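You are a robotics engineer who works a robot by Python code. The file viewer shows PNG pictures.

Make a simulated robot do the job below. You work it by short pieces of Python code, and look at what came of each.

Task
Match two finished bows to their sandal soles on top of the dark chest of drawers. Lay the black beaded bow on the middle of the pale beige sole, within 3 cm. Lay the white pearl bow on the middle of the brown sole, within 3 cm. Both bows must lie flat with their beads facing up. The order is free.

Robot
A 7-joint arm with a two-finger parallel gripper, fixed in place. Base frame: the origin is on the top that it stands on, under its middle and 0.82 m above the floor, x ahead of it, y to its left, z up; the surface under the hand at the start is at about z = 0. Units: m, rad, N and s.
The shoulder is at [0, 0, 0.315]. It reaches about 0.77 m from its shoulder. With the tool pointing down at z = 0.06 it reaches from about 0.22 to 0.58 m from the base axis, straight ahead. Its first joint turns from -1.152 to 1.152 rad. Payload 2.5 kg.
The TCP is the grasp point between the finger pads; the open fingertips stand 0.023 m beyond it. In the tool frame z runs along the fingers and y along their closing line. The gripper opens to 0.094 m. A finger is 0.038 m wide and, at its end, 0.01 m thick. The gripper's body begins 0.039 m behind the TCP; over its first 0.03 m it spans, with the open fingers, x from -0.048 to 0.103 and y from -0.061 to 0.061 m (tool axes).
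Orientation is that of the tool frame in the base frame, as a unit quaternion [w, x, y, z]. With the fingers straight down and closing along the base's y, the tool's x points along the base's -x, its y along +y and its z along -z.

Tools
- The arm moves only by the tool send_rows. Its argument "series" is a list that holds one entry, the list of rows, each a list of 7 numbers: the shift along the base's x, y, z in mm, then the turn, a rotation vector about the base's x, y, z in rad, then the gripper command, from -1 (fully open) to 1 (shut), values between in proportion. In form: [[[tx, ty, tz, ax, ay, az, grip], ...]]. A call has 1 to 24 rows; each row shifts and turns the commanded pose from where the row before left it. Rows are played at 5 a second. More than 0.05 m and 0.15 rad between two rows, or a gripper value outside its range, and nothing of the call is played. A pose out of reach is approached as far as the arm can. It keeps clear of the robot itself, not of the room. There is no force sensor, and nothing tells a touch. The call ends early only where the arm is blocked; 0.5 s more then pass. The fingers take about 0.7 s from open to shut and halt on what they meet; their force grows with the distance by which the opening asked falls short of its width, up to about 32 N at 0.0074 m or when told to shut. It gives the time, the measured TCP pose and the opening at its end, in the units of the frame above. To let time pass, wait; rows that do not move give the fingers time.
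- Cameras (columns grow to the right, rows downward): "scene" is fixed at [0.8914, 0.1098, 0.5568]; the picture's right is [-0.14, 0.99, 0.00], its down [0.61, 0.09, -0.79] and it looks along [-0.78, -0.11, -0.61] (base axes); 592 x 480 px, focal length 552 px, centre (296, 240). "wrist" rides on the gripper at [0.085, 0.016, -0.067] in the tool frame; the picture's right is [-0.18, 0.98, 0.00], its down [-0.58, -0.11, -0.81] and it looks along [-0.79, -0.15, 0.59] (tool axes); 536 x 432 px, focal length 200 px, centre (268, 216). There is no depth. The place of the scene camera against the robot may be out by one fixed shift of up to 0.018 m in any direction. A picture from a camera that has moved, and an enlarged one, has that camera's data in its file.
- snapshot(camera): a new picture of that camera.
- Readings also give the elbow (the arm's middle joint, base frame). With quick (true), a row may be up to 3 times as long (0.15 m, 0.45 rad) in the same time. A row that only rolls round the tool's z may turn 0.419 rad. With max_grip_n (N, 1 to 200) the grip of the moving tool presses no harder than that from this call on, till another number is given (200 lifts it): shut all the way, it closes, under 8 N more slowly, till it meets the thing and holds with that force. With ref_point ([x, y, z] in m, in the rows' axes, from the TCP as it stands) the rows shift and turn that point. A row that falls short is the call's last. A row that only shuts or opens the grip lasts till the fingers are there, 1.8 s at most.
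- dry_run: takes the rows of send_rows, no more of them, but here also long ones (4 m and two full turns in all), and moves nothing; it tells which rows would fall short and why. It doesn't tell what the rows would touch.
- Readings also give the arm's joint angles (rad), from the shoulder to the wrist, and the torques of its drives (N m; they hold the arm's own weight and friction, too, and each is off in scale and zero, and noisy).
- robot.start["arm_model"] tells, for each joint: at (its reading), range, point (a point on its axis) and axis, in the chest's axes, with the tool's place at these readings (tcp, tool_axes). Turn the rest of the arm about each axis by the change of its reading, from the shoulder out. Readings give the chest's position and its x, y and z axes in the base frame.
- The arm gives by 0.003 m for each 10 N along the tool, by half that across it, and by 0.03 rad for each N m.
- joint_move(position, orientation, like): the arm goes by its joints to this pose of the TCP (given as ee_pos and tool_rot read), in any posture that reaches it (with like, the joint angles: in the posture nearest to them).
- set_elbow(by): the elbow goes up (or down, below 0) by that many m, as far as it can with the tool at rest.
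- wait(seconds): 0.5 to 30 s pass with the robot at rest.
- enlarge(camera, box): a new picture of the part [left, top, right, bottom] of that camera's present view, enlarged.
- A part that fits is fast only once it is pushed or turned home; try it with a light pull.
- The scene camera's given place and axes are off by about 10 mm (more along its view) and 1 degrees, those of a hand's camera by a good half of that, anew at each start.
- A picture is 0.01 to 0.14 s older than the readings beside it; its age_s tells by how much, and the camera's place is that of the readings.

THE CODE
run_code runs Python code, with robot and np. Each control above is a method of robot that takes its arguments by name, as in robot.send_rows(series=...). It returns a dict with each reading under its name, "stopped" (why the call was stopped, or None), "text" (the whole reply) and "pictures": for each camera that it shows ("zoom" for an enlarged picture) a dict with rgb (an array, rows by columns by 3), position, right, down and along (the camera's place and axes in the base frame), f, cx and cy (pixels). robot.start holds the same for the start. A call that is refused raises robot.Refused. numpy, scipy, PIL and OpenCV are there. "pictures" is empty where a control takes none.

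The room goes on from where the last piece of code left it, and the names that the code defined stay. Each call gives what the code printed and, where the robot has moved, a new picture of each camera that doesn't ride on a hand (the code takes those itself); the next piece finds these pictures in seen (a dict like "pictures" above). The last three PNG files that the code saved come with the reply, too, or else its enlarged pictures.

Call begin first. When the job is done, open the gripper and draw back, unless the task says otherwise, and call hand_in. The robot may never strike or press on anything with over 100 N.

Request:
begin()

```text
The code runs in /workdir/runs/start0.
time_s: 0.0
ee_pos: [0.3926, 0.1659, 0.2433]
tool_rot: [0.0, 0.0, 1.0, 0.0]
finger_gap: 0.0936
joint angles: [-0.363, 0.492, 0.047, 1.698, -0.028, 0.951, 0.421]
joint torques: [0.26, -8.82, 0.47, -4.52, 0.04, -0.01, -0.03]
elbow: [0.1538, 0.0597, 0.5648]
chest position: [0.0002, -0.0005, 0.3157]
chest axes: [[1.0, 0.0004, 0.0], [-0.0004, 1.0, 0.0], [0.0, 0.0, 1.0]]
at 0 s; pictures: scene
```

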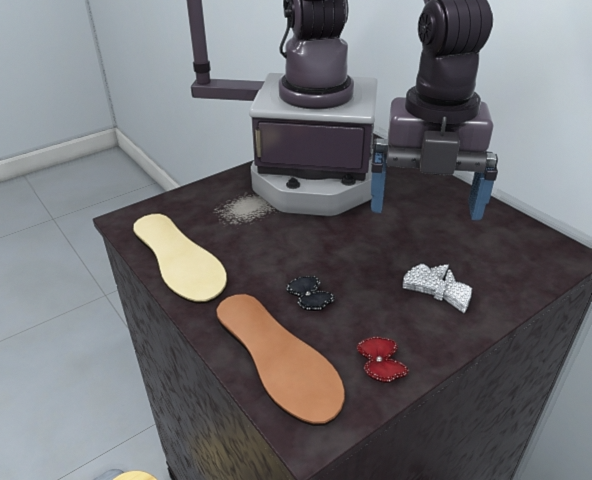

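```python
from PIL import Image
print(robot.start.keys())
print(robot.start['arm_model'])
s=robot.start['pictures']['scene']
print({k:v for k,v in s.items() if k!='rgb'})
r=robot.snapshot(camera='wrist')
print(r['text'])
w=r['pictures']['wrist']
print({k:v for k,v in w.items() if k!='rgb'})
Image.fromarray(w['rgb']).resize((1072,864),Image.LANCZOS).save('w.png')
z=robot.enlarge(camera='scene',box=[270,255,350,325])['pictures']['zoom']
Image.fromarray(z['rgb']).save('z1.png')
z2=robot.enlarge(camera='scene',box=[390,245,490,325])['pictures']['zoom']
Image.fromarray(z2['rgb']).save('z2.png')
print({k:v for k,v in z2.items() if k!='rgb'}, z2['rgb'].shape)
```

```text
dict_keys(['stopped', 'text', 'time_s', 'ee_pos', 'tool_rot', 'finger_gap', 'joint angles', 'joint torques', 'elbow', 'chest position', 'chest axes', 'pictures', 'arm_model'])
{'at': [-0.36233, 0.49253, 0.04782, 1.6989, -0.02793, 0.95033, 0.42028], 'range': [[-1.11701, 1.11701], [-1.46608, 2.05949], [-2.56563, 2.56563], [0.03491, 2.56563], [-2.86234, 2.86234], [-2.00713, 2.00713], [-3.00197, 3.00197]], 'point': [[0.0, 0.0, -0.115], [0.0, 0.0, 0.0], [0.0398, 0.0151, 0.0793], [0.1547, 0.06, 0.2514], [0.2409, 0.0977, 0.2179], [0.3924, 0.1655, 0.0994], [0.3924, 0.1655, 0.0354]], 'axis': [[0.0, 0.0, -1.0], [-0.3544, 0.9351, 0.0], [0.4422, 0.1676, 0.8811], [-0.3934, 0.9191, 0.0226], [0.7429, 0.3323, -0.5811], [-0.4084, 0.9128, -0.0001], [0.0003, 0.0001, -1.0]], 'slides': [False, False, False, False, False, False, False], 'tcp': [0.3925, 0.1655, -0.0716], 'tool_axes': [[-1.0, -0.0004, -0.0003], [-0.0004, 1.0, 0.0001], [0.0003, 0.0001, -1.0]]}
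{'position': array([0.8914, 0.1098, 0.5568]), 'right': array([-0.1413,  0.99  ,  0.    ]), 'down': array([ 0.6061,  0.0865, -0.7907]), 'along': array([-0.7827, -0.1117, -0.6123]), 'f': 551.9, 'cx': 296.0, 'cy': 240.0, 'age_s': 0.08}
taken
{'position': array([0.3075, 0.1829, 0.3099]), 'right': array([ 1.836e-01,  9.830e-01, -9.000e-04]), 'down': array([ 0.5805, -0.1078,  0.8071]), 'along': array([ 0.7932, -0.1487, -0.5905]), 'f': 200.3, 'cx': 268.0, 'cy': 216.0, 'age_s': 0.045}
{'position': array([0.8914, 0.1098, 0.5568]), 'right': array([-0.1413,  0.99  ,  0.    ]), 'down': array([ 0.6061,  0.0865, -0.7907]), 'along': array([-0.7827, -0.1117, -0.6123]), 'f': 3267.3, 'cx': -556.5, 'cy': -26.4, 'age_s': 0.08} (480, 592, 3)
at 0 s; pictures: w.png, z1.png, z2.png
```

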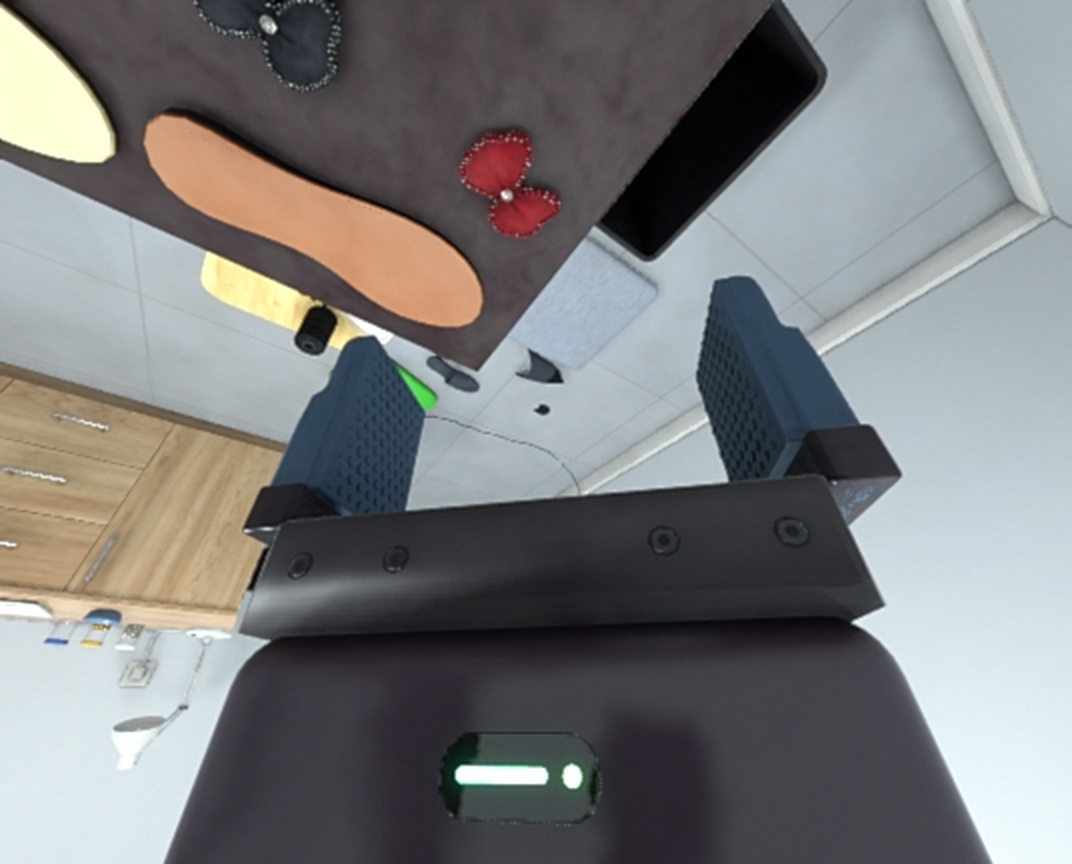

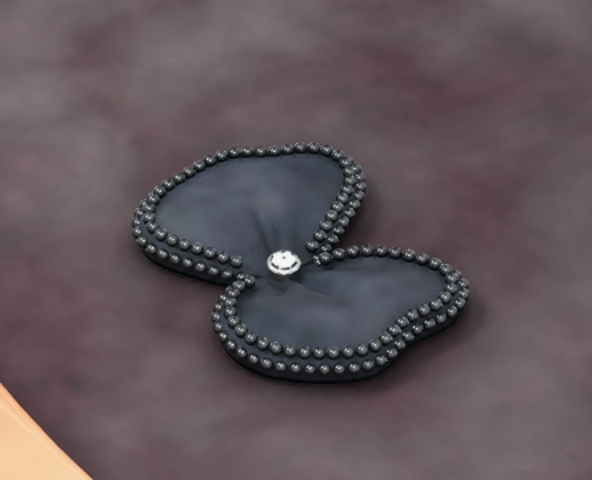

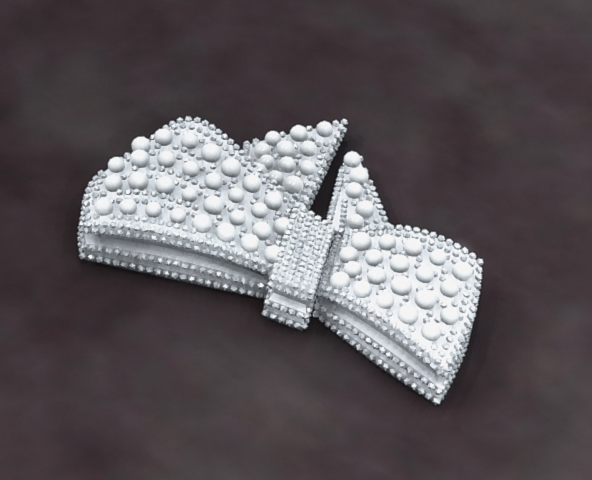

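```python
import cv2
from scipy.spatial.transform import Rotation as R
def ray(p,u,v):
    d=p['along']+p['right']*(u-p['cx'])/p['f']+p['down']*(v-p['cy'])/p['f']
    return d/np.linalg.norm(d)
def hit(p,u,v,z=0):
    d=ray(p,u,v); t=(z-p['position'][2])/d[2]; return p['position']+t*d
def proj(p,X):
    d=np.array(X)-p['position']; a=d@p['along']
    return np.array([p['cx']+p['f']*(d@p['right'])/a,p['cy']+p['f']*(d@p['down'])/a])
def tri(obs):
    A=np.zeros((3,3));b=np.zeros(3)
    for p,u,v in obs:
        d=ray(p,u,v);M=np.eye(3)-np.outer(d,d);A+=M;b+=M@p['position']
    X=np.linalg.solve(A,b)
    return X,[np.round(proj(p,X)-[u,v],1) for p,u,v in obs]
def ortho(p,xr,yr,z=0,res=0.0005):
    # top view: columns = -y ... rows = -x (as seen from the robot: x up, y left)
    xs=np.arange(xr[1],xr[0],-res); ys=np.arange(yr[1],yr[0],-res)
    Xg,Yg=np.meshgrid(xs,ys,indexing='ij')
    D=np.stack([Xg,Yg,np.full_like(Xg,z)],-1)-p['position']
    a=D@p['along']
    u=p['cx']+p['f']*(D@p['right'])/a; v=p['cy']+p['f']*(D@p['down'])/a
    u[a<=0]=-1
    return cv2.remap(p['rgb'],u.astype(np.float32),v.astype(np.float32),cv2.INTER_CUBIC)
def grid(img,xr,yr,res=0.0005,step=0.05):
    img=img.copy()
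    for x in np.arange(np.ceil(xr[0]/step)*step,xr[1],step):
        r=int(round((xr[1]-x)/res)); cv2.line(img,(0,r),(img.shape[1],r),(0,255,0),1); cv2.putText(img,f'{x:.2f}',(2,r-2),0,0.4,(255,255,0),1)
    for y in np.arange(np.ceil(yr[0]/step)*step,yr[1],step):
        c=int(round((yr[1]-y)/res)); cv2.line(img,(c,0),(c,img.shape[0]),(0,255,0),1); cv2.putText(img,f'{y:.2f}',(c+2,12),0,0.4,(255,255,0),1)
    return img
np.set_printoptions(precision=4,suppress=True)
print('black',hit(z,283,263,0.01), tri([(z,283,263),(w,134,12)]))
print('red',hit(s,379,359,0.01), tri([(s,379,359),(w,253.5,98)]))
print('white',hit(z2,298,250,0.015))
print('corner',tri([(s,305,480),(w,240,185)]))
xr=(0.1,0.7);yr=(-0.35,0.35)
Image.fromarray(grid(ortho(s,xr,yr,0.0,0.0007),xr,yr,0.0007)).save('o1.png')
Image.fromarray(grid(ortho(w,xr,yr,0.0,0.0007),xr,yr,0.0007)).save('o2.png')
```

```text
black [0.3141 0.045  0.01  ] (array([0.3244, 0.0438, 0.0218]), [array([-11.3,  -7.7]), array([3.2, 0.3])])
red [0.4211 0.1488 0.01  ] (array([0.4277, 0.1442, 0.0187]), [array([-3.2, -0.9]), array([ 3. , -0.2])])
white [0.2785 0.2331 0.015 ]
corner (array([0.592 , 0.0733, 0.0097]), [array([-3. , -1.3]), array([ 1.6, -0.2])])
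at 0 s; pictures: o1.png, o2.png
```

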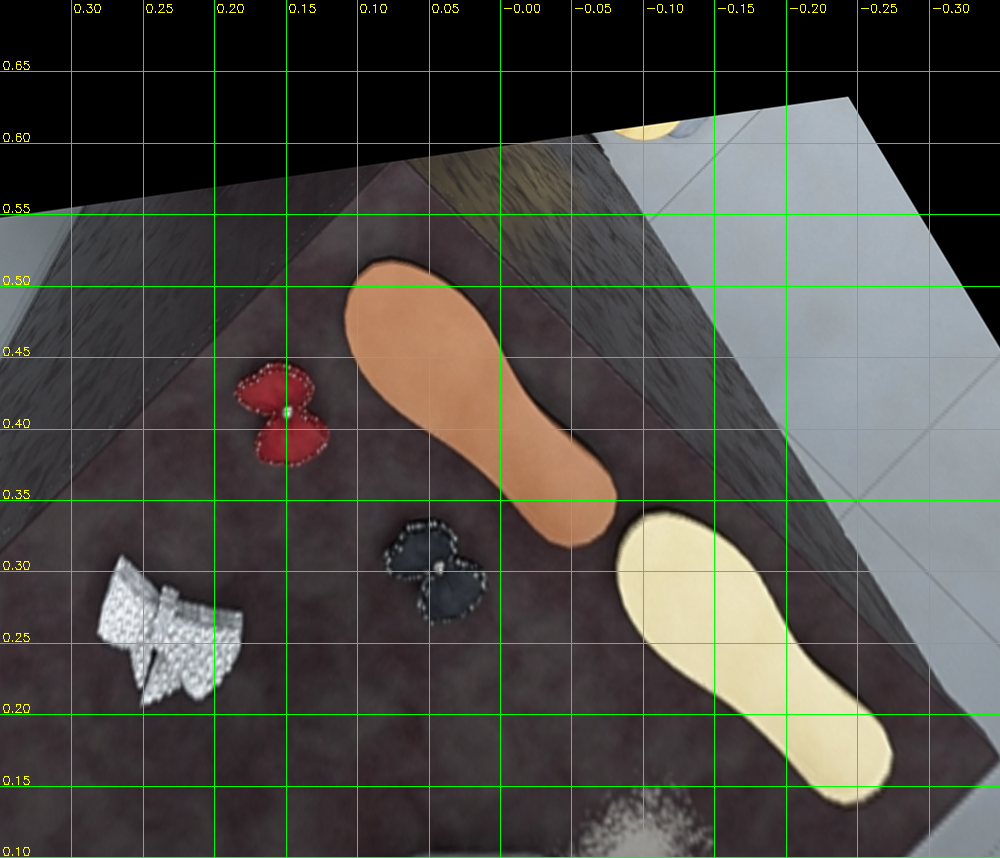

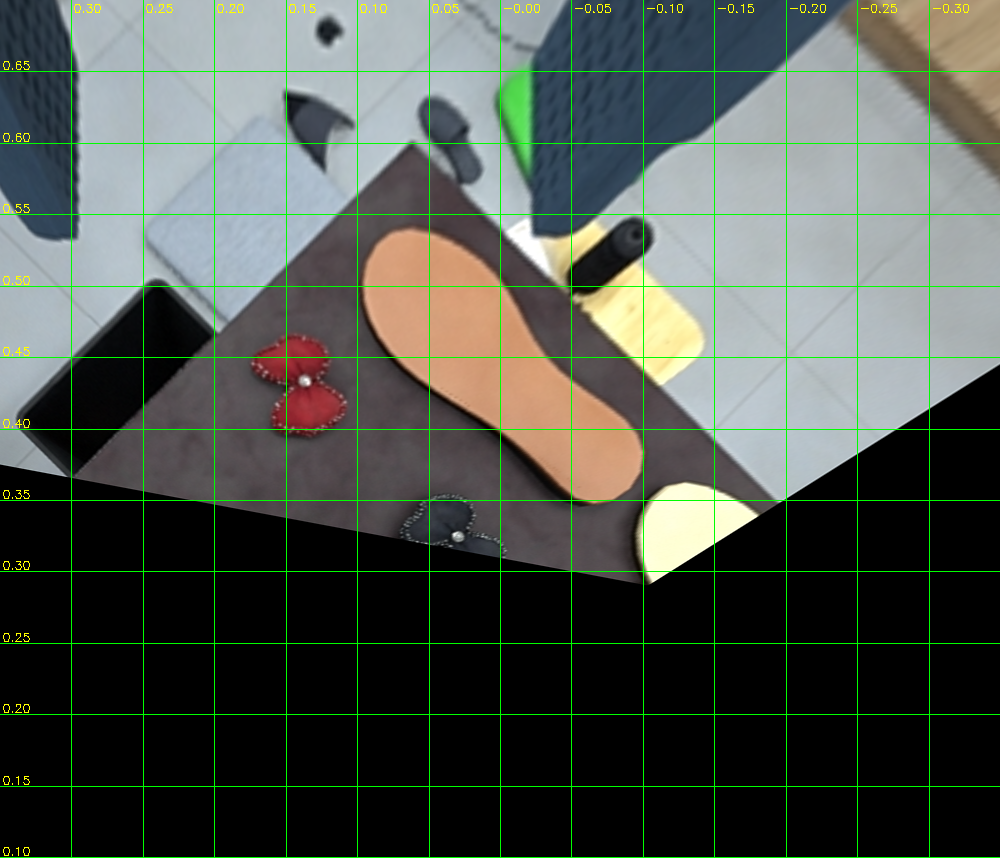

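```python
def q2R(q): return R.from_quat([q[1],q[2],q[3],q[0]])
def R2q(r):
    q=r.as_quat(); return [q[3],q[0],q[1],q[2]]
R0=q2R([0,0,1,0])
def ori(yaw=0,pitch=0,roll=0): # degrees; yaw about base z; pitch about the yawed y
    return R.from_euler('z',yaw,degrees=True)*R.from_euler('y',pitch,degrees=True)*R.from_euler('x',roll,degrees=True)*R0
st={'p':np.array(robot.start['ee_pos']),'R':q2R(robot.start['tool_rot']),'g':-1.0,'last':robot.start}
def mkrows(p,Rr,g,step,astep,p0=None,Rs=None):
    p0=st['p'] if p0 is None else p0; Rs=st['R'] if Rs is None else Rs
    dp=np.array(p)-p0; rv=(Rr*Rs.inv()).as_rotvec()
    n=max(1,int(np.ceil(max(np.linalg.norm(dp)/step,np.linalg.norm(rv)/astep))))
    return [[*map(float,dp/n*1000),*map(float,rv/n),float(g)] for _ in range(n)]
def go(p=None,Rr=None,g=None,step=0.03,astep=0.1,verbose=True,**kw):
    p=st['p'] if p is None else np.array(p,float); Rr=st['R'] if Rr is None else Rr; g=st['g'] if g is None else g
    rows=mkrows(p,Rr,g,step,astep)
    for i in range(0,len(rows),24):
        r=robot.send_rows(series=[rows[i:i+24]],**kw)
        st['last']=r
        if r['stopped']:
            print('STOPPED',r['stopped'],r['text']); st['p']=np.array(r['ee_pos']); st['R']=q2R(r['tool_rot']); st['g']=g
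            raise RuntimeError('stopped')
    st['p']=p;st['R']=Rr;st['g']=g
    if verbose: print('pos',np.array(r['ee_pos']),'err mm',np.round((np.array(r['ee_pos'])-p)*1000,1),'rot err',np.round((q2R(r['tool_rot'])*Rr.inv()).as_rotvec(),3),'gap',r['finger_gap'],'tq',r['joint torques'])
    return r
def dry(p,Rr):
    dp=np.array(p)-st['p']; rv=(Rr*st['R'].inv()).as_rotvec()
    return robot.dry_run(series=[[[*map(float,dp*1000),*map(float,rv),st['g']]]])['text']
views=[]
def shot(name=None):
    r=robot.snapshot(camera='wrist'); p=r['pictures']['wrist']
    p['tcp']=np.array(st['last']['ee_pos']); p['Rt']=q2R(st['last']['tool_rot'])
    views.append(p)
    if name: Image.fromarray(p['rgb']).resize((1072,864),Image.LANCZOS).save(name)
    return p
w['tcp']=st['p'].copy(); w['Rt']=st['R']; views.append(w)
for p,Rr in [([0.33,0.15,0.2],ori(0,20)),([0.28,0.22,0.18],ori(30,20)),([0.3,0.0,0.2],ori(0,20)),([0.25,-0.15,0.2],ori(-30,20))]:
    print(dry(p,Rr))
```

```text
every row is in reach
every row is in reach
every row is in reach
every row is in reach
at 0 s; pictures: scene
```

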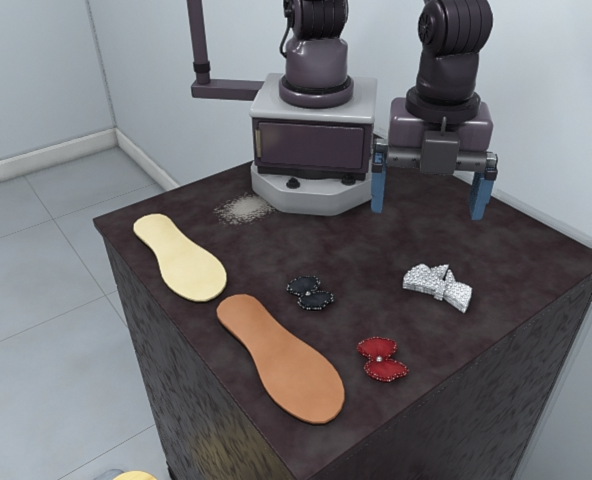

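```python
go([0.33,0.15,0.2],ori(0,20)); shot('a.png')
go([0.28,0.22,0.16],ori(30,15)); shot('b.png')
go([0.3,0.02,0.17],ori(0,15)); shot('c.png')
```

```text
pos [0.3311 0.1499 0.1998] err mm [ 1.1 -0.1 -0.2] rot err [ 0.    -0.001  0.002] gap 0.0936 tq [0.12, -8.15, 0.68, -3.77, 0.19, 0.35, 0.01]
pos [0.283  0.2199 0.161 ] err mm [ 3.  -0.1  1. ] rot err [-0.003  0.001 -0.001] gap 0.0936 tq [0.61, -8.55, 1.39, -3.27, 0.16, 0.35, -0.07]
pos [0.3004 0.0183 0.1707] err mm [ 0.4 -1.7  0.7] rot err [ 0.004 -0.005 -0.001] gap 0.0936 tq [0.27, -6.88, 0.19, -3.29, -0.05, 0.36, -0.08]
at 5 s; pictures: scene, a.png, b.png, c.png
```

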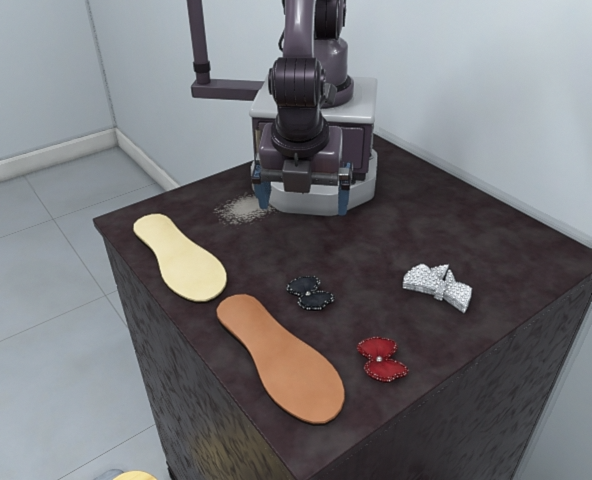

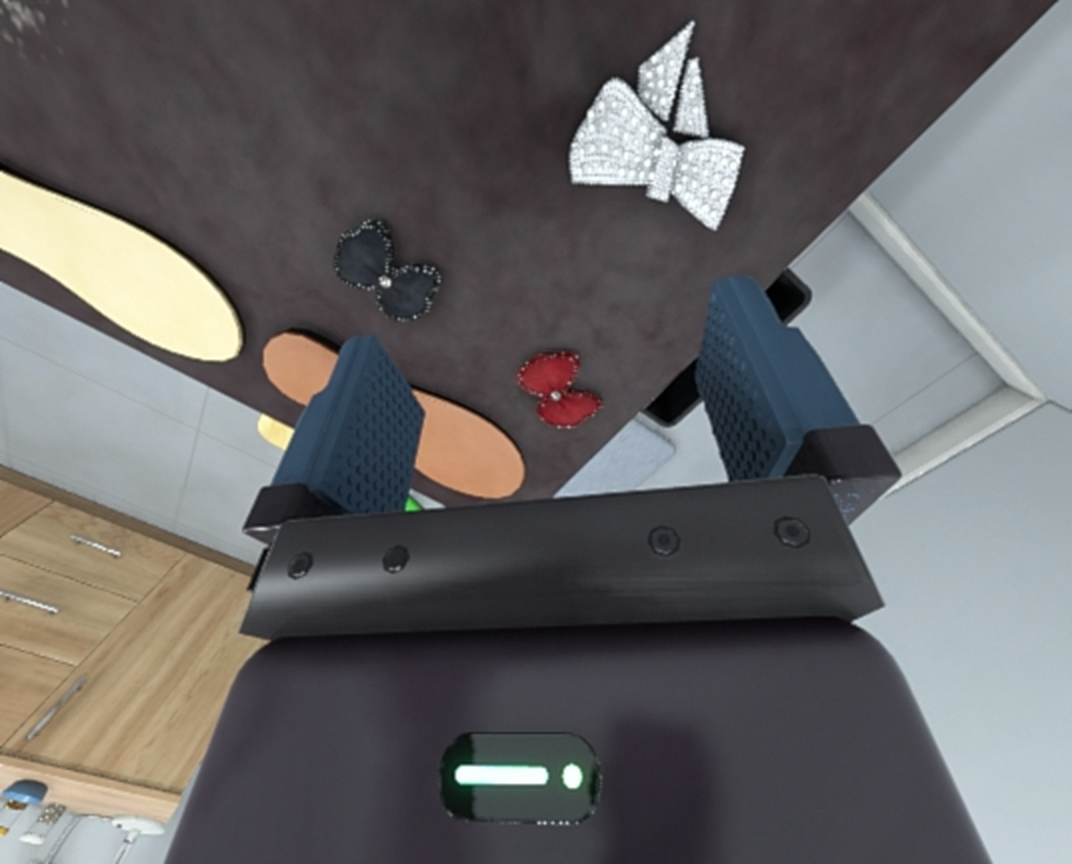

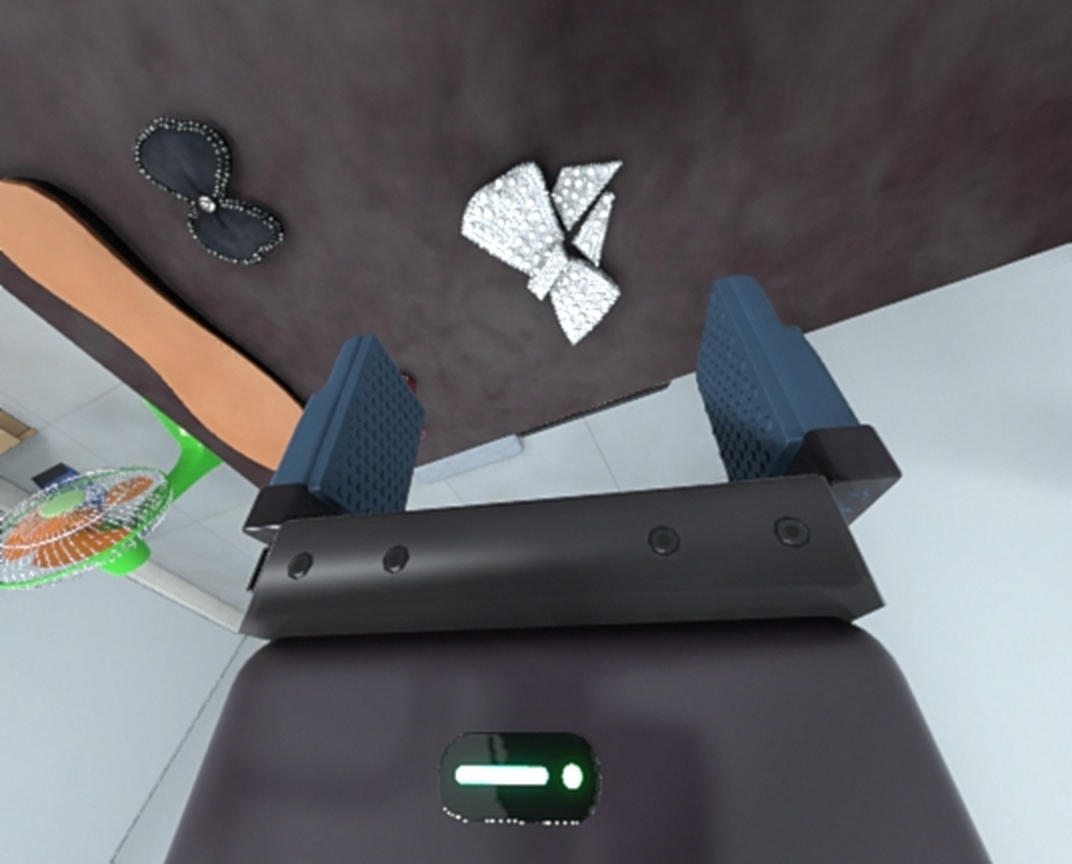

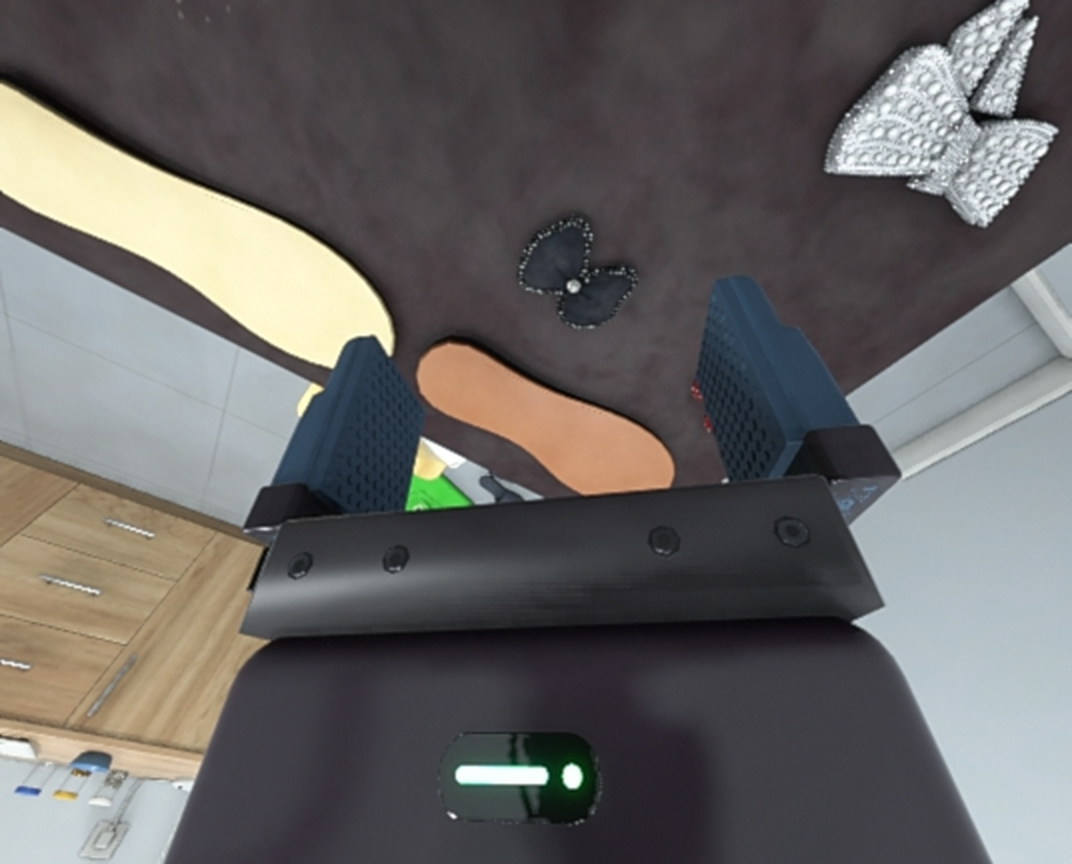

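```python
go([0.27,-0.14,0.19],ori(-20,20)); shot('a.png')
go([0.36,0.03,0.15],ori(60,15)); shot('b.png')
go([0.36,0.10,0.15],ori(-60,15)); shot('c.png')
```

```text
pos [ 0.2703 -0.1406  0.1902] err mm [ 0.3 -0.6  0.2] rot err [0.003 0.001 0.004] gap 0.0936 tq [0.28, -6.97, 0.03, -3.29, 0.03, 0.31, -0.05]
pos [0.3597 0.0276 0.1493] err mm [-0.3 -2.4 -0.7] rot err [-0.     0.002 -0.   ] gap 0.0936 tq [0.04, -9.07, 0.6, -3.06, -0.13, 0.13, 0.02]
pos [0.3605 0.0982 0.1486] err mm [ 0.5 -1.8 -1.4] rot err [ 0.002  0.001 -0.004] gap 0.0936 tq [0.11, -8.99, 0.1, -3.37, 0.24, 0.19, 0.0]
at 14 s; pictures: scene, a.png, b.png, c.png
```

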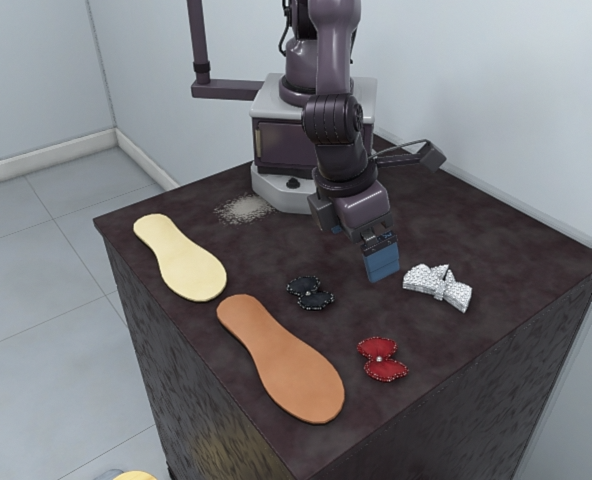

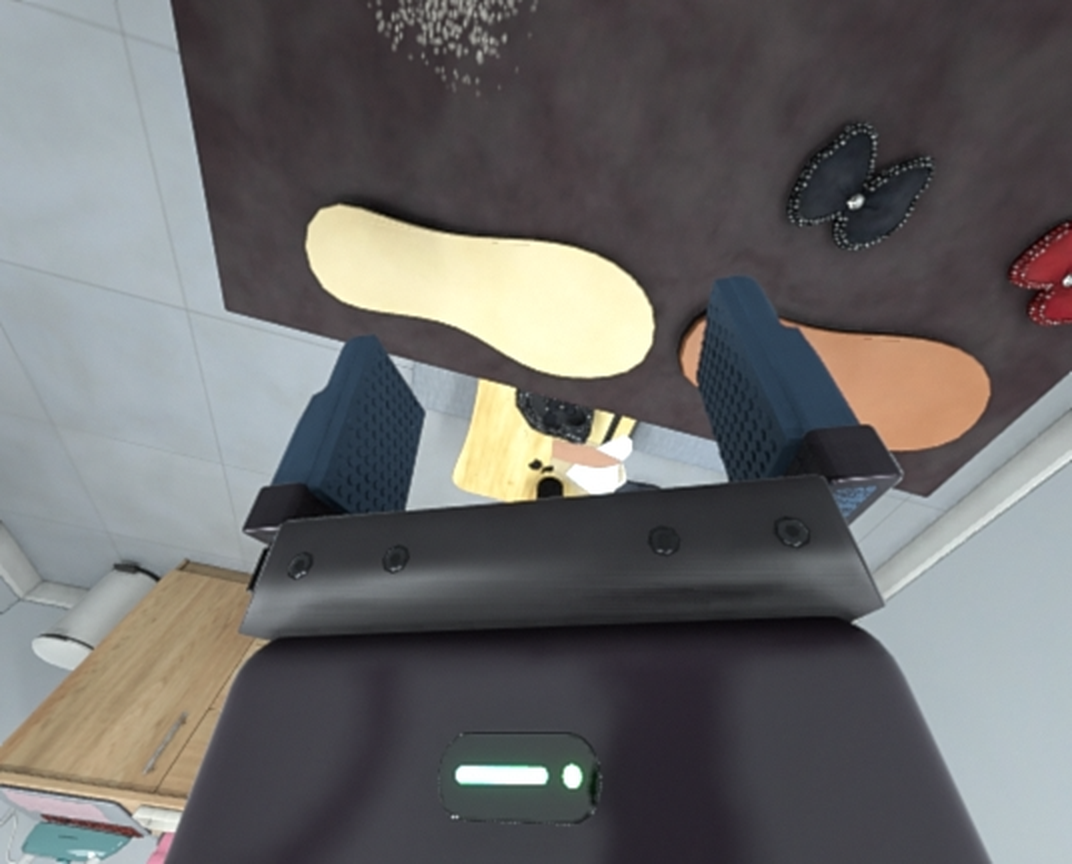

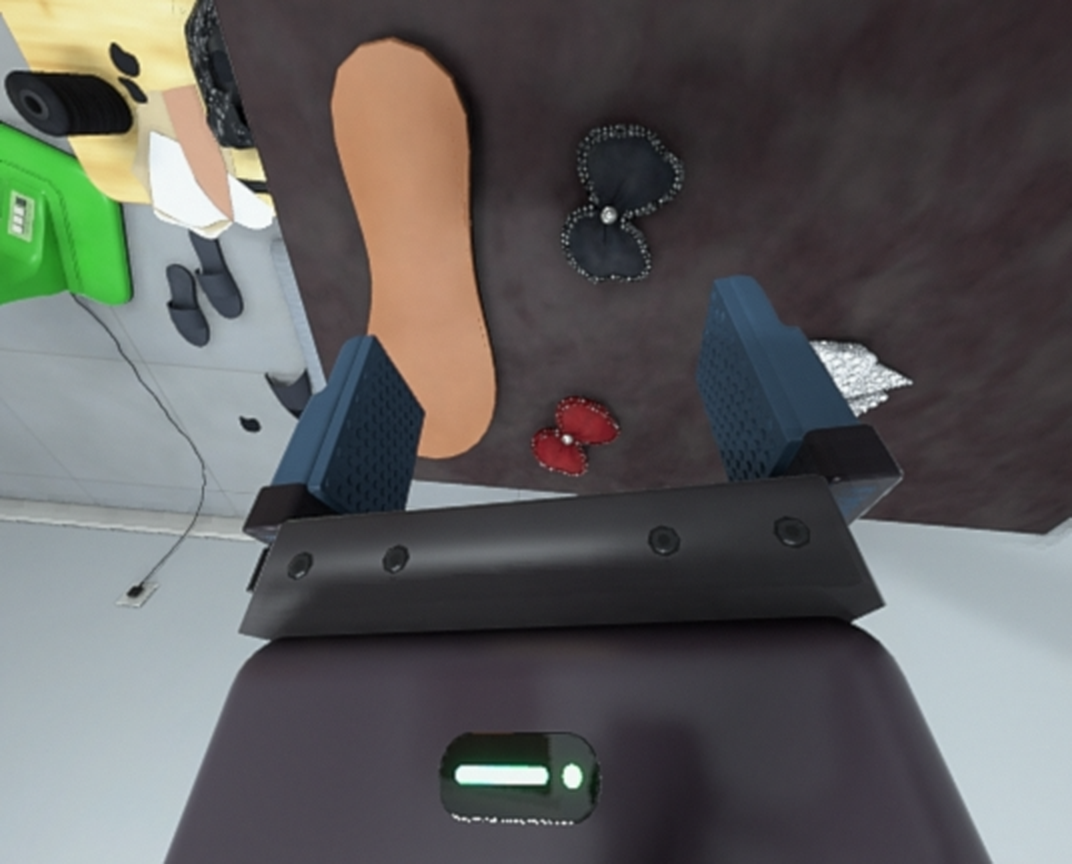

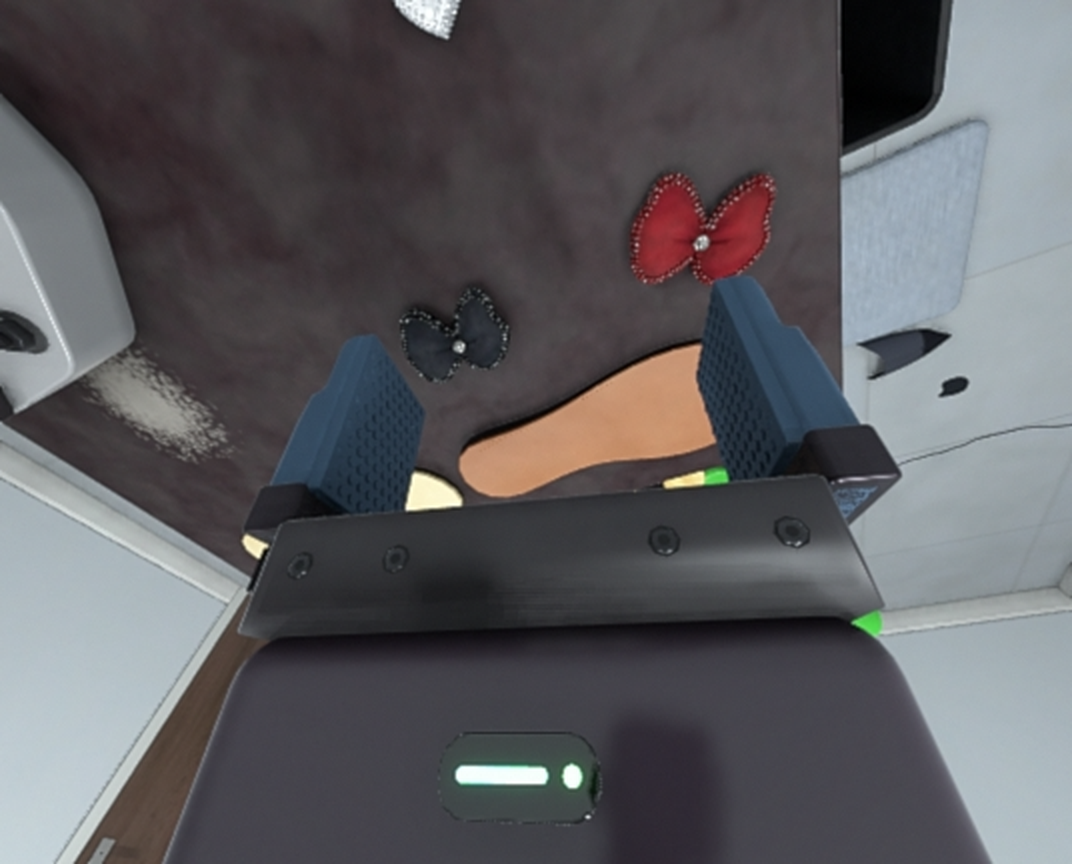

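```python
from scipy.optimize import least_squares
obs={ # view idx: 2x pixel coords
 'black':{0:(267.5,24),1:(385.5,282.5),2:(207,204),3:(573,286.5),4:(855.5,202),5:(608.5,215),6:(459.5,347)},
 'red':{0:(507,196),1:(556.5,396),4:(1069,281),5:(567.5,440),6:(701.5,243)},
 'tail1':{1:(693,21),2:(623,161),5:(913,382)},
 'tail2':{1:(696,58),2:(611,193),3:(1036,16)},
 'wr_top':{1:(744,146),2:(620,293),3:(1058,129)},
 'wr_bot':{1:(715,230),2:(575,345),3:(983,226),6:(447,40)},
 'corner':{0:(480,371),4:(926,497)},
}
zs=lambda p,u,v:((u-p['cx'])/p['f']*s['f']+s['cx'],(v-p['cy'])/p['f']*s['f']+s['cy'])
sobs={'black':zs(z,283.5,262),'red':(379.3,359.3),'tail1':zs(z2,346,121),'tail2':zs(z2,353,153),'wr_top':zs(z2,482,260),'wr_bot':zs(z2,440,385)}
def corr_w(p,x):
    q=dict(p); Rc=np.stack([p['right'],p['down'],p['along']],1)
    Rc2=Rc@R.from_rotvec(x[3:6]).as_matrix()
    q['position']=p['position']+Rc@x[:3]; q['right'],q['down'],q['along']=Rc2.T
    return q
names=list(obs)
X0=np.array([tri([(views[i],u/2,v/2) for i,(u,v) in obs[n].items()])[0] for n in names])
for n,X in zip(names,X0): print(n,X)
def res(x):
    out=[]; P=x[12:].reshape(-1,3)
    for n,X in zip(names,P):
        wt=1.0 if n in('black','red') else 0.5
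        for i,(u,v) in obs[n].items():
            out+=list((proj(corr_w(views[i],x[:6]),X)-[u/2,v/2])/0.5*wt)
        if n in sobs: out+=list((proj(corr_w(s,x[6:12]),X)-sobs[n])/0.5*wt)
    out+=list(x[:3]/0.004)+list(x[3:6]/0.008)+list(x[6:9]/0.012)+list(x[9:12]/0.015)
    return np.array(out)
sol=least_squares(res,np.r_[np.zeros(12),X0.ravel()])
xw=sol.x[:6];xs_=sol.x[6:12]
cov=np.linalg.inv(sol.jac.T@sol.jac);sd=np.sqrt(np.diag(cov))
print(xw,xs_,np.sqrt(np.mean(sol.fun**2)));print(sd[:12])
for n,X,e in zip(names,sol.x[12:].reshape(-1,3),sd[12:].reshape(-1,3)): print(n,X,e)
print(np.round(sol.fun,1))
```

```text
black [0.3241 0.0304 0.0031]
red [0.4325 0.1366 0.0028]
tail1 [0.2269 0.2378 0.0021]
tail2 [0.2423 0.239  0.0031]
wr_top [0.2858 0.2656 0.0089]
wr_bot [0.304  0.2069 0.0799]
corner [ 0.613   0.0616 -0.0112]
[-0.0084 -0.0349 -0.0298 -0.1345 -0.0088  0.0158] [-0.0301  0.0036 -0.008  -0.003  -0.008  -0.1269] 9.761727539890574
[0.0008 0.0011 0.0011 0.0035 0.0024 0.0014 0.0053 0.0067 0.0039 0.0084
 0.0065 0.0062]
black [0.3157 0.022  0.0072] [0.0004 0.0003 0.0014]
red [0.4268 0.135  0.0157] [0.0005 0.0004 0.0016]
tail1 [0.2195 0.2229 0.0249] [0.0005 0.0008 0.0021]
tail2 [0.2313 0.2228 0.0222] [0.0005 0.0008 0.002 ]
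wr_top [0.2718 0.2481 0.0323] [0.0007 0.0009 0.002 ]
wr_bot [0.2955 0.1999 0.0661] [0.0005 0.0005 0.0017]
corner [0.5973 0.0541 0.0337] [0.0038 0.0014 0.0032]
[-11.7   3.3   5.   -4.4  14.6   6.6  -3.1  -0.4 -13.6   4.   11.8   4.1
   4.6   9.    5.1  -3.7   6.3   0.7   7.4  -8.1   2.1  -1.3  12.9  -5.8
  -1.1  20.9   2.4   9.4  -3.   -2.5  -2.7   4.4   4.8  -1.4   4.    5.9
  -6.   -3.8  -2.5   0.4   3.9   2.3   2.2   6.7  -4.7  -2.4  -1.8  -1.
   4.3   2.6  -0.2   5.2 -32.2  -2.5 -27.9  -6.5 -10.2   7.   16.2 -33.8
 -20.7 -30.   -0.1   1.2  -0.1  -0.9  -2.1  -8.7  -7.4 -16.8  -1.1   2.
  -2.5   0.3  -0.7  -0.2  -0.5  -8.5]
at 14 s; pictures: none, as the robot has not moved
```

```python
del obs['wr_bot'][6]
def fit():
    global names,xw,xs_,sol
    names=list(obs)
    X0=np.array([tri([(views[i],u/2,v/2) for i,(u,v) in obs[n].items()])[0] for n in names])
    sol=least_squares(res,np.r_[np.zeros(12),X0.ravel()],loss='soft_l1',f_scale=2)
    xw=sol.x[:6];xs_=sol.x[6:12]
    cov=np.linalg.inv(sol.jac.T@sol.jac);sd=np.sqrt(np.diag(cov))
    print(xw,xs_,np.sqrt(np.mean(sol.fun**2)));print(sd[:12])
    for n,X,e in zip(names,sol.x[12:].reshape(-1,3),sd[12:].reshape(-1,3)): print(n,X,e)
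    print(np.round(sol.fun,1))
fit()
```

```text
[-0.0033 -0.0007 -0.0032 -0.0037  0.0021  0.002 ] [-0.0145  0.0056 -0.0141 -0.0014 -0.0048 -0.0073] 0.5465548052675608
[0.0008 0.0012 0.0014 0.0042 0.0023 0.0016 0.0058 0.007  0.0043 0.0086
 0.0071 0.0064]
black [0.3225 0.0286 0.0051] [0.0004 0.0003 0.0015]
red [0.4311 0.135  0.0052] [0.0005 0.0005 0.0017]
tail1 [0.2264 0.2353 0.0051] [0.0006 0.0009 0.0023]
tail2 [0.2408 0.2362 0.007 ] [0.0006 0.0009 0.0022]
wr_top [0.2842 0.2629 0.0126] [0.0007 0.001  0.0022]
wr_bot [0.3253 0.2514 0.01  ] [0.0008 0.001  0.0022]
corner [ 0.61    0.0601 -0.0068] [0.0035 0.0016 0.0035]
[-1.5  0.8  0.3  0.2  1.  -0.5 -0.3  0.1  0.2  1.3  0.6  0.2 -0.6 -0.8
  0.1  0.  -1.3  0.1 -0.4  0.8  0.5 -0.2  0.  -0.7  0.3 -1.  -0.4  0.4
  0.5  0.1 -0.3 -0.3  0.1  0.1 -0.2  0.1 -0.2 -0.1  0.3 -0.2  0.   0.3
  0.1 -0.1  0.2  0.6  0.2 -0.6  0.2  0.1 -0.3  0.   0.5  0.3 -0.1 -1.
 -0.6  0.4  1.  -0.8 -0.   0.2 -0.  -0.2 -0.8 -0.2 -0.8 -0.5  0.3  0.2
 -1.2  0.5 -1.2 -0.1 -0.3 -0.5]
at 14 s; pictures: none, as the robot has not moved
```

```python
cw=lambda p:corr_w(p,xw); cs=lambda p:corr_w(p,xs_)
xr=(0.27,0.38);yr=(-0.025,0.085)
ims=[grid(ortho(p,xr,yr,0.003,0.00025),xr,yr,0.00025,0.02) for p in (cw(views[5]),cw(views[3]),cs(z))]
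Image.fromarray(np.hstack(ims)).save('a.png')
xr=(0.21,0.35);yr=(0.15,0.29)
ims=[grid(ortho(p,xr,yr,0.012,0.0003),xr,yr,0.0003,0.02) for p in (cw(views[1]),cw(views[2]),cs(z2))]
Image.fromarray(np.hstack(ims)).save('b.png')
xr=(0.1,0.6);yr=(-0.33,0.15)
ims=[grid(ortho(p,xr,yr,0.002,0.0008),xr,yr,0.0008,0.05) for p in (cw(views[4]),cs(s))]
Image.fromarray(np.hstack(ims)).save('c.png')
```

```text
at 14 s; pictures: a.png, b.png, c.png
```

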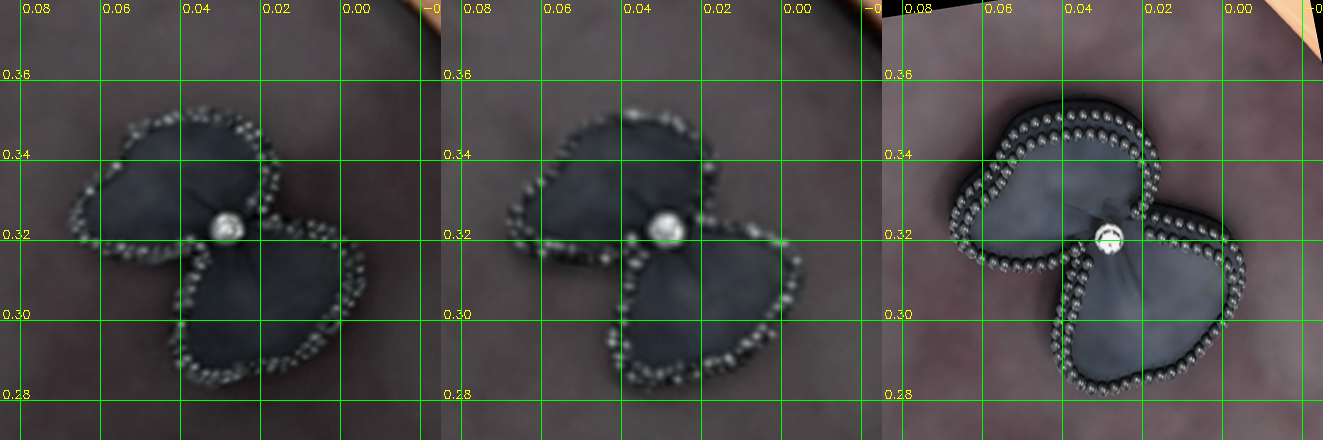

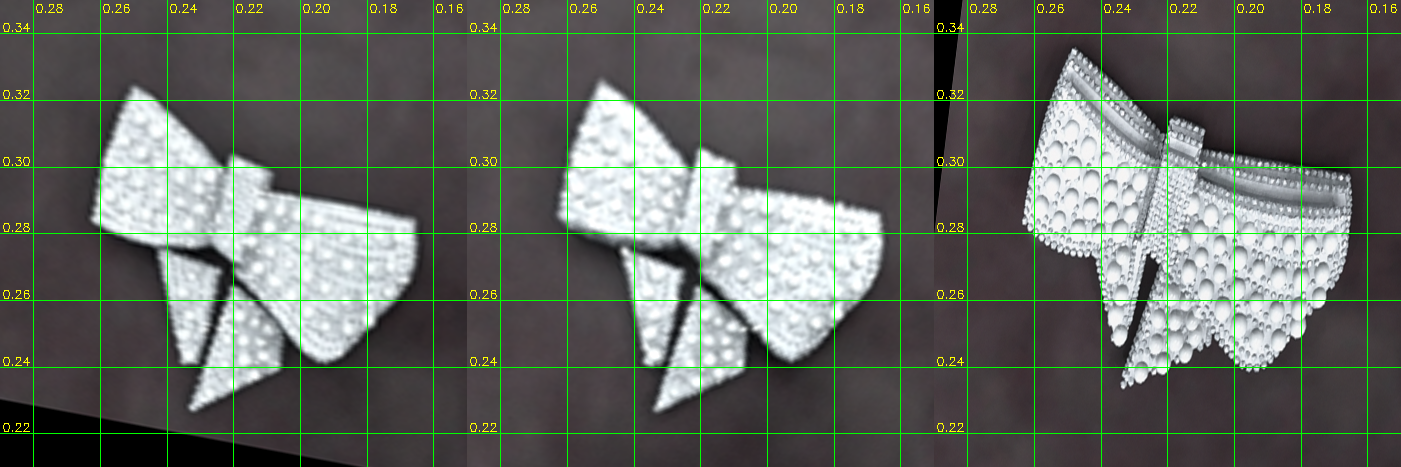

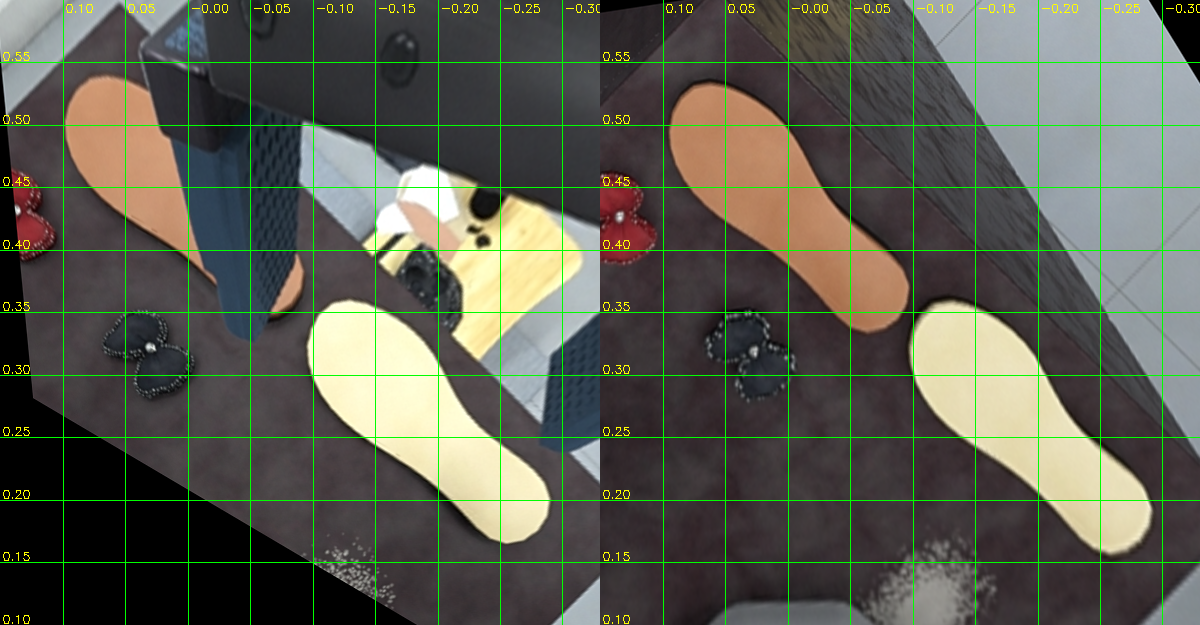

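```python
pb=np.array([0.3196,0.032])
go([0.34,0.06,0.13],ori(0,0))
go([*pb,0.10],ori(40,0)); shot()
go([*pb,0.055],step=0.015); shot('a.png')
zz=robot.enlarge(camera='scene',box=[240,200,388,320])['pictures']['zoom']; Image.fromarray(zz['rgb']).save('b.png')
print(len(views), proj(cw(views[-1]),[0.3225,0.0286,0.0051])*2,proj(cw(views[-2]),[0.3225,0.0286,0.0051])*2)
Image.fromarray(views[-2]['rgb']).resize((1072,864),Image.LANCZOS).save('c.png')
```

```text
pos [0.3405 0.0566 0.1288] err mm [ 0.5 -3.4 -1.2] rot err [0.006 0.004 0.002] gap 0.0936 tq [0.0, -8.3, 0.4, -2.73, 0.08, 0.05, 0.03]
pos [0.3191 0.0297 0.099 ] err mm [-0.5 -2.3 -1. ] rot err [ 0.003  0.003 -0.   ] gap 0.0936 tq [0.36, -8.03, 0.7, -2.01, 0.02, -0.07, 0.01]
pos [0.3197 0.0304 0.0525] err mm [ 0.1 -1.6 -2.5] rot err [0.001 0.003 0.002] gap 0.0936 tq [-0.15, -8.41, 0.67, -1.54, -0.01, -0.03, -0.01]
9 [538.2989 316.7308] [538.6153 248.3208]
at 20 s; pictures: scene, a.png, b.png, c.png
```

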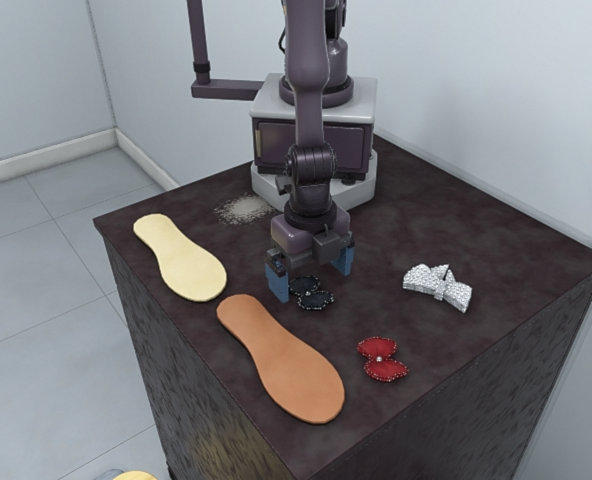

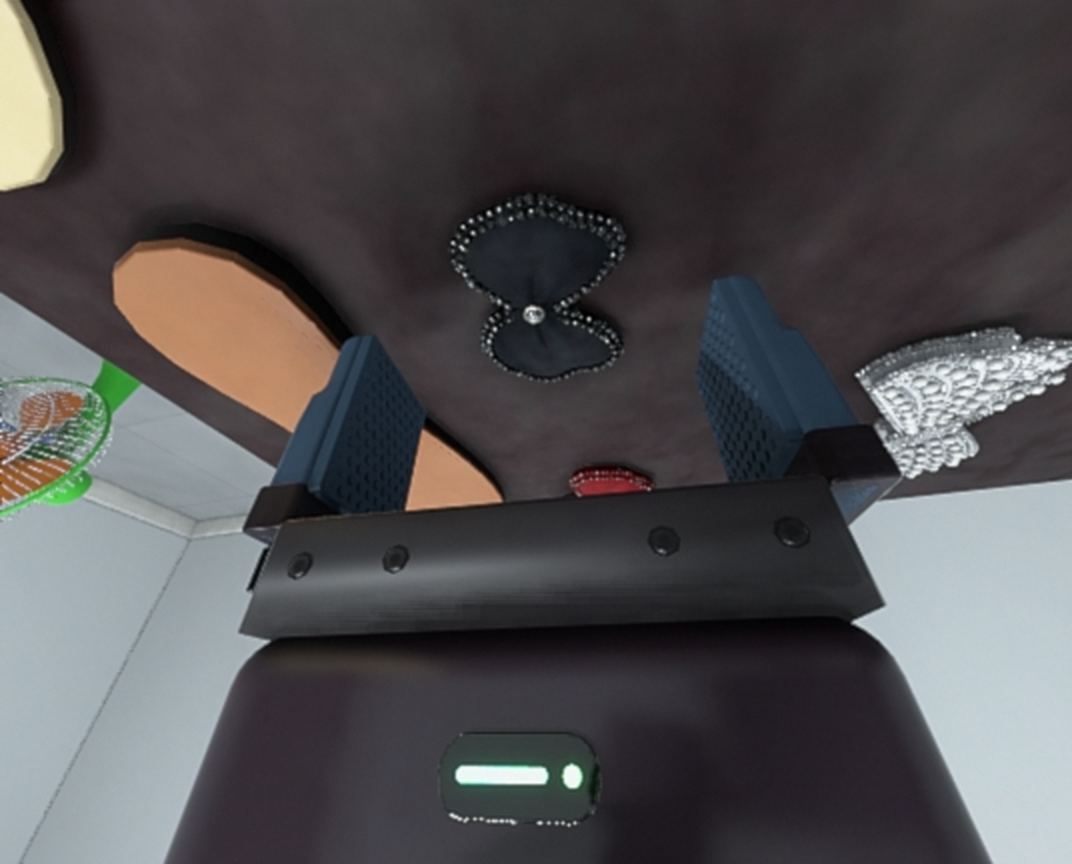

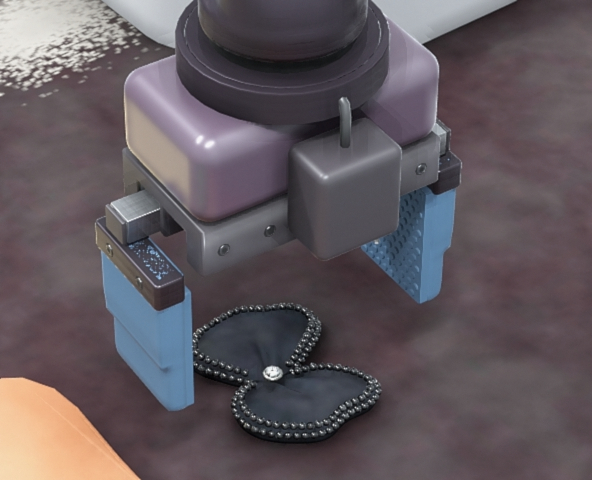

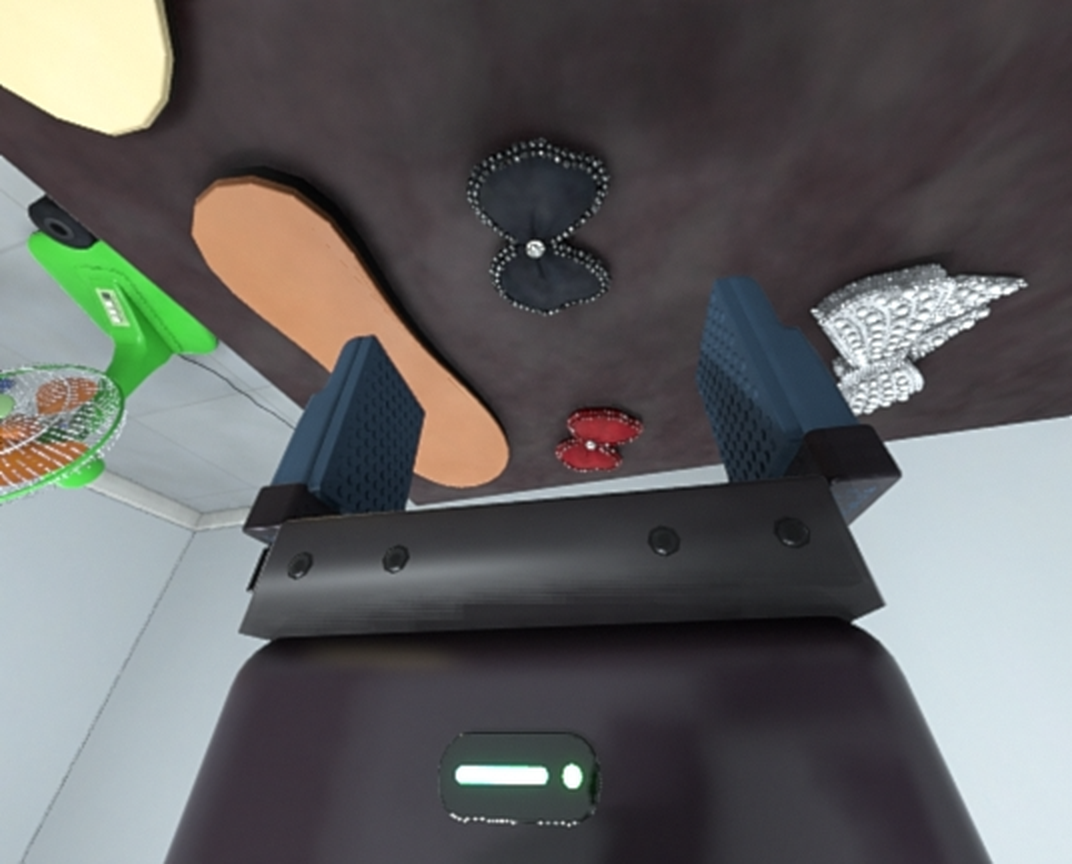

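```python
obs['black'][7]=(535,248.5); obs['black'][8]=(533.5,314); obs['red'][7]=(591.5,446); obs['tail1'][7]=(1027,283)
fit()
v=views[8]
for sy in(-1,1):
    for sx in(1,-1):
        X=v['tcp']+v['Rt'].apply([sx*0.019,sy*0.0468,0.023])
        print(sx,sy,'wrist',proj(cw(v),X)*2,'scene zoom',proj(cs(zz),X))
```

```text
[-0.002  -0.0003 -0.0028 -0.0025 -0.0006  0.0001] [-0.014   0.0026 -0.0156 -0.0056 -0.0053 -0.0039] 0.760406502557215
[0.0006 0.0012 0.0009 0.0031 0.0019 0.0015 0.0057 0.0069 0.0042 0.0086
 0.0071 0.0061]
black [0.3228 0.0284 0.0046] [0.0004 0.0003 0.0011]
red [0.4315 0.135  0.0047] [0.0004 0.0005 0.0013]
tail1 [0.2268 0.2361 0.0026] [0.0006 0.0008 0.0016]
tail2 [0.241  0.2369 0.0058] [0.0006 0.0009 0.0019]
wr_top [0.2845 0.2636 0.0113] [0.0007 0.001  0.0019]
wr_bot [0.3257 0.252  0.0088] [0.0008 0.001  0.0019]
corner [ 0.6101  0.06   -0.0079] [0.0035 0.0016 0.0031]
[-1.2  1.4  0.   0.2  1.  -0.7 -1.2  0.1 -0.4  1.6 -1.1 -0.3 -0.9 -1.1
  1.2 -1.   1.5  1.5 -0.1  0.  -1.4  0.2 -0.7  0.9  1.4  0.2 -0.9 -0.8
  0.1 -1.4 -0.  -1.4 -0.3  0.2  0.4  0.9 -0.5 -0.  -1.2 -0.2  2.4 -0.1
 -0.1  0.7 -0.1  0.   0.2 -0.1 -0.1  0.1  0.2 -0.3  0.2  0.7  0.1 -0.6
  0.1 -0.  -0.2 -0.   0.6  0.3 -0.2 -1.  -0.6  0.4  1.  -0.8  0.  -0.
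  0.   0.  -0.5 -0.1 -0.7 -0.3 -0.1  0.  -1.2  0.2 -1.3 -0.4 -0.4 -0.3]
1 -1 wrist [375.6297 336.5183] scene zoom [141.1067 333.0309]
-1 -1 wrist [427.984  416.4358] scene zoom [196.0002 396.6124]
1 1 wrist [714.3834 283.3635] scene zoom [357.6954 243.6366]
-1 1 wrist [695.0278 383.8576] scene zoom [416.8279 301.3279]
at 20 s; pictures: none, as the robot has not moved
```

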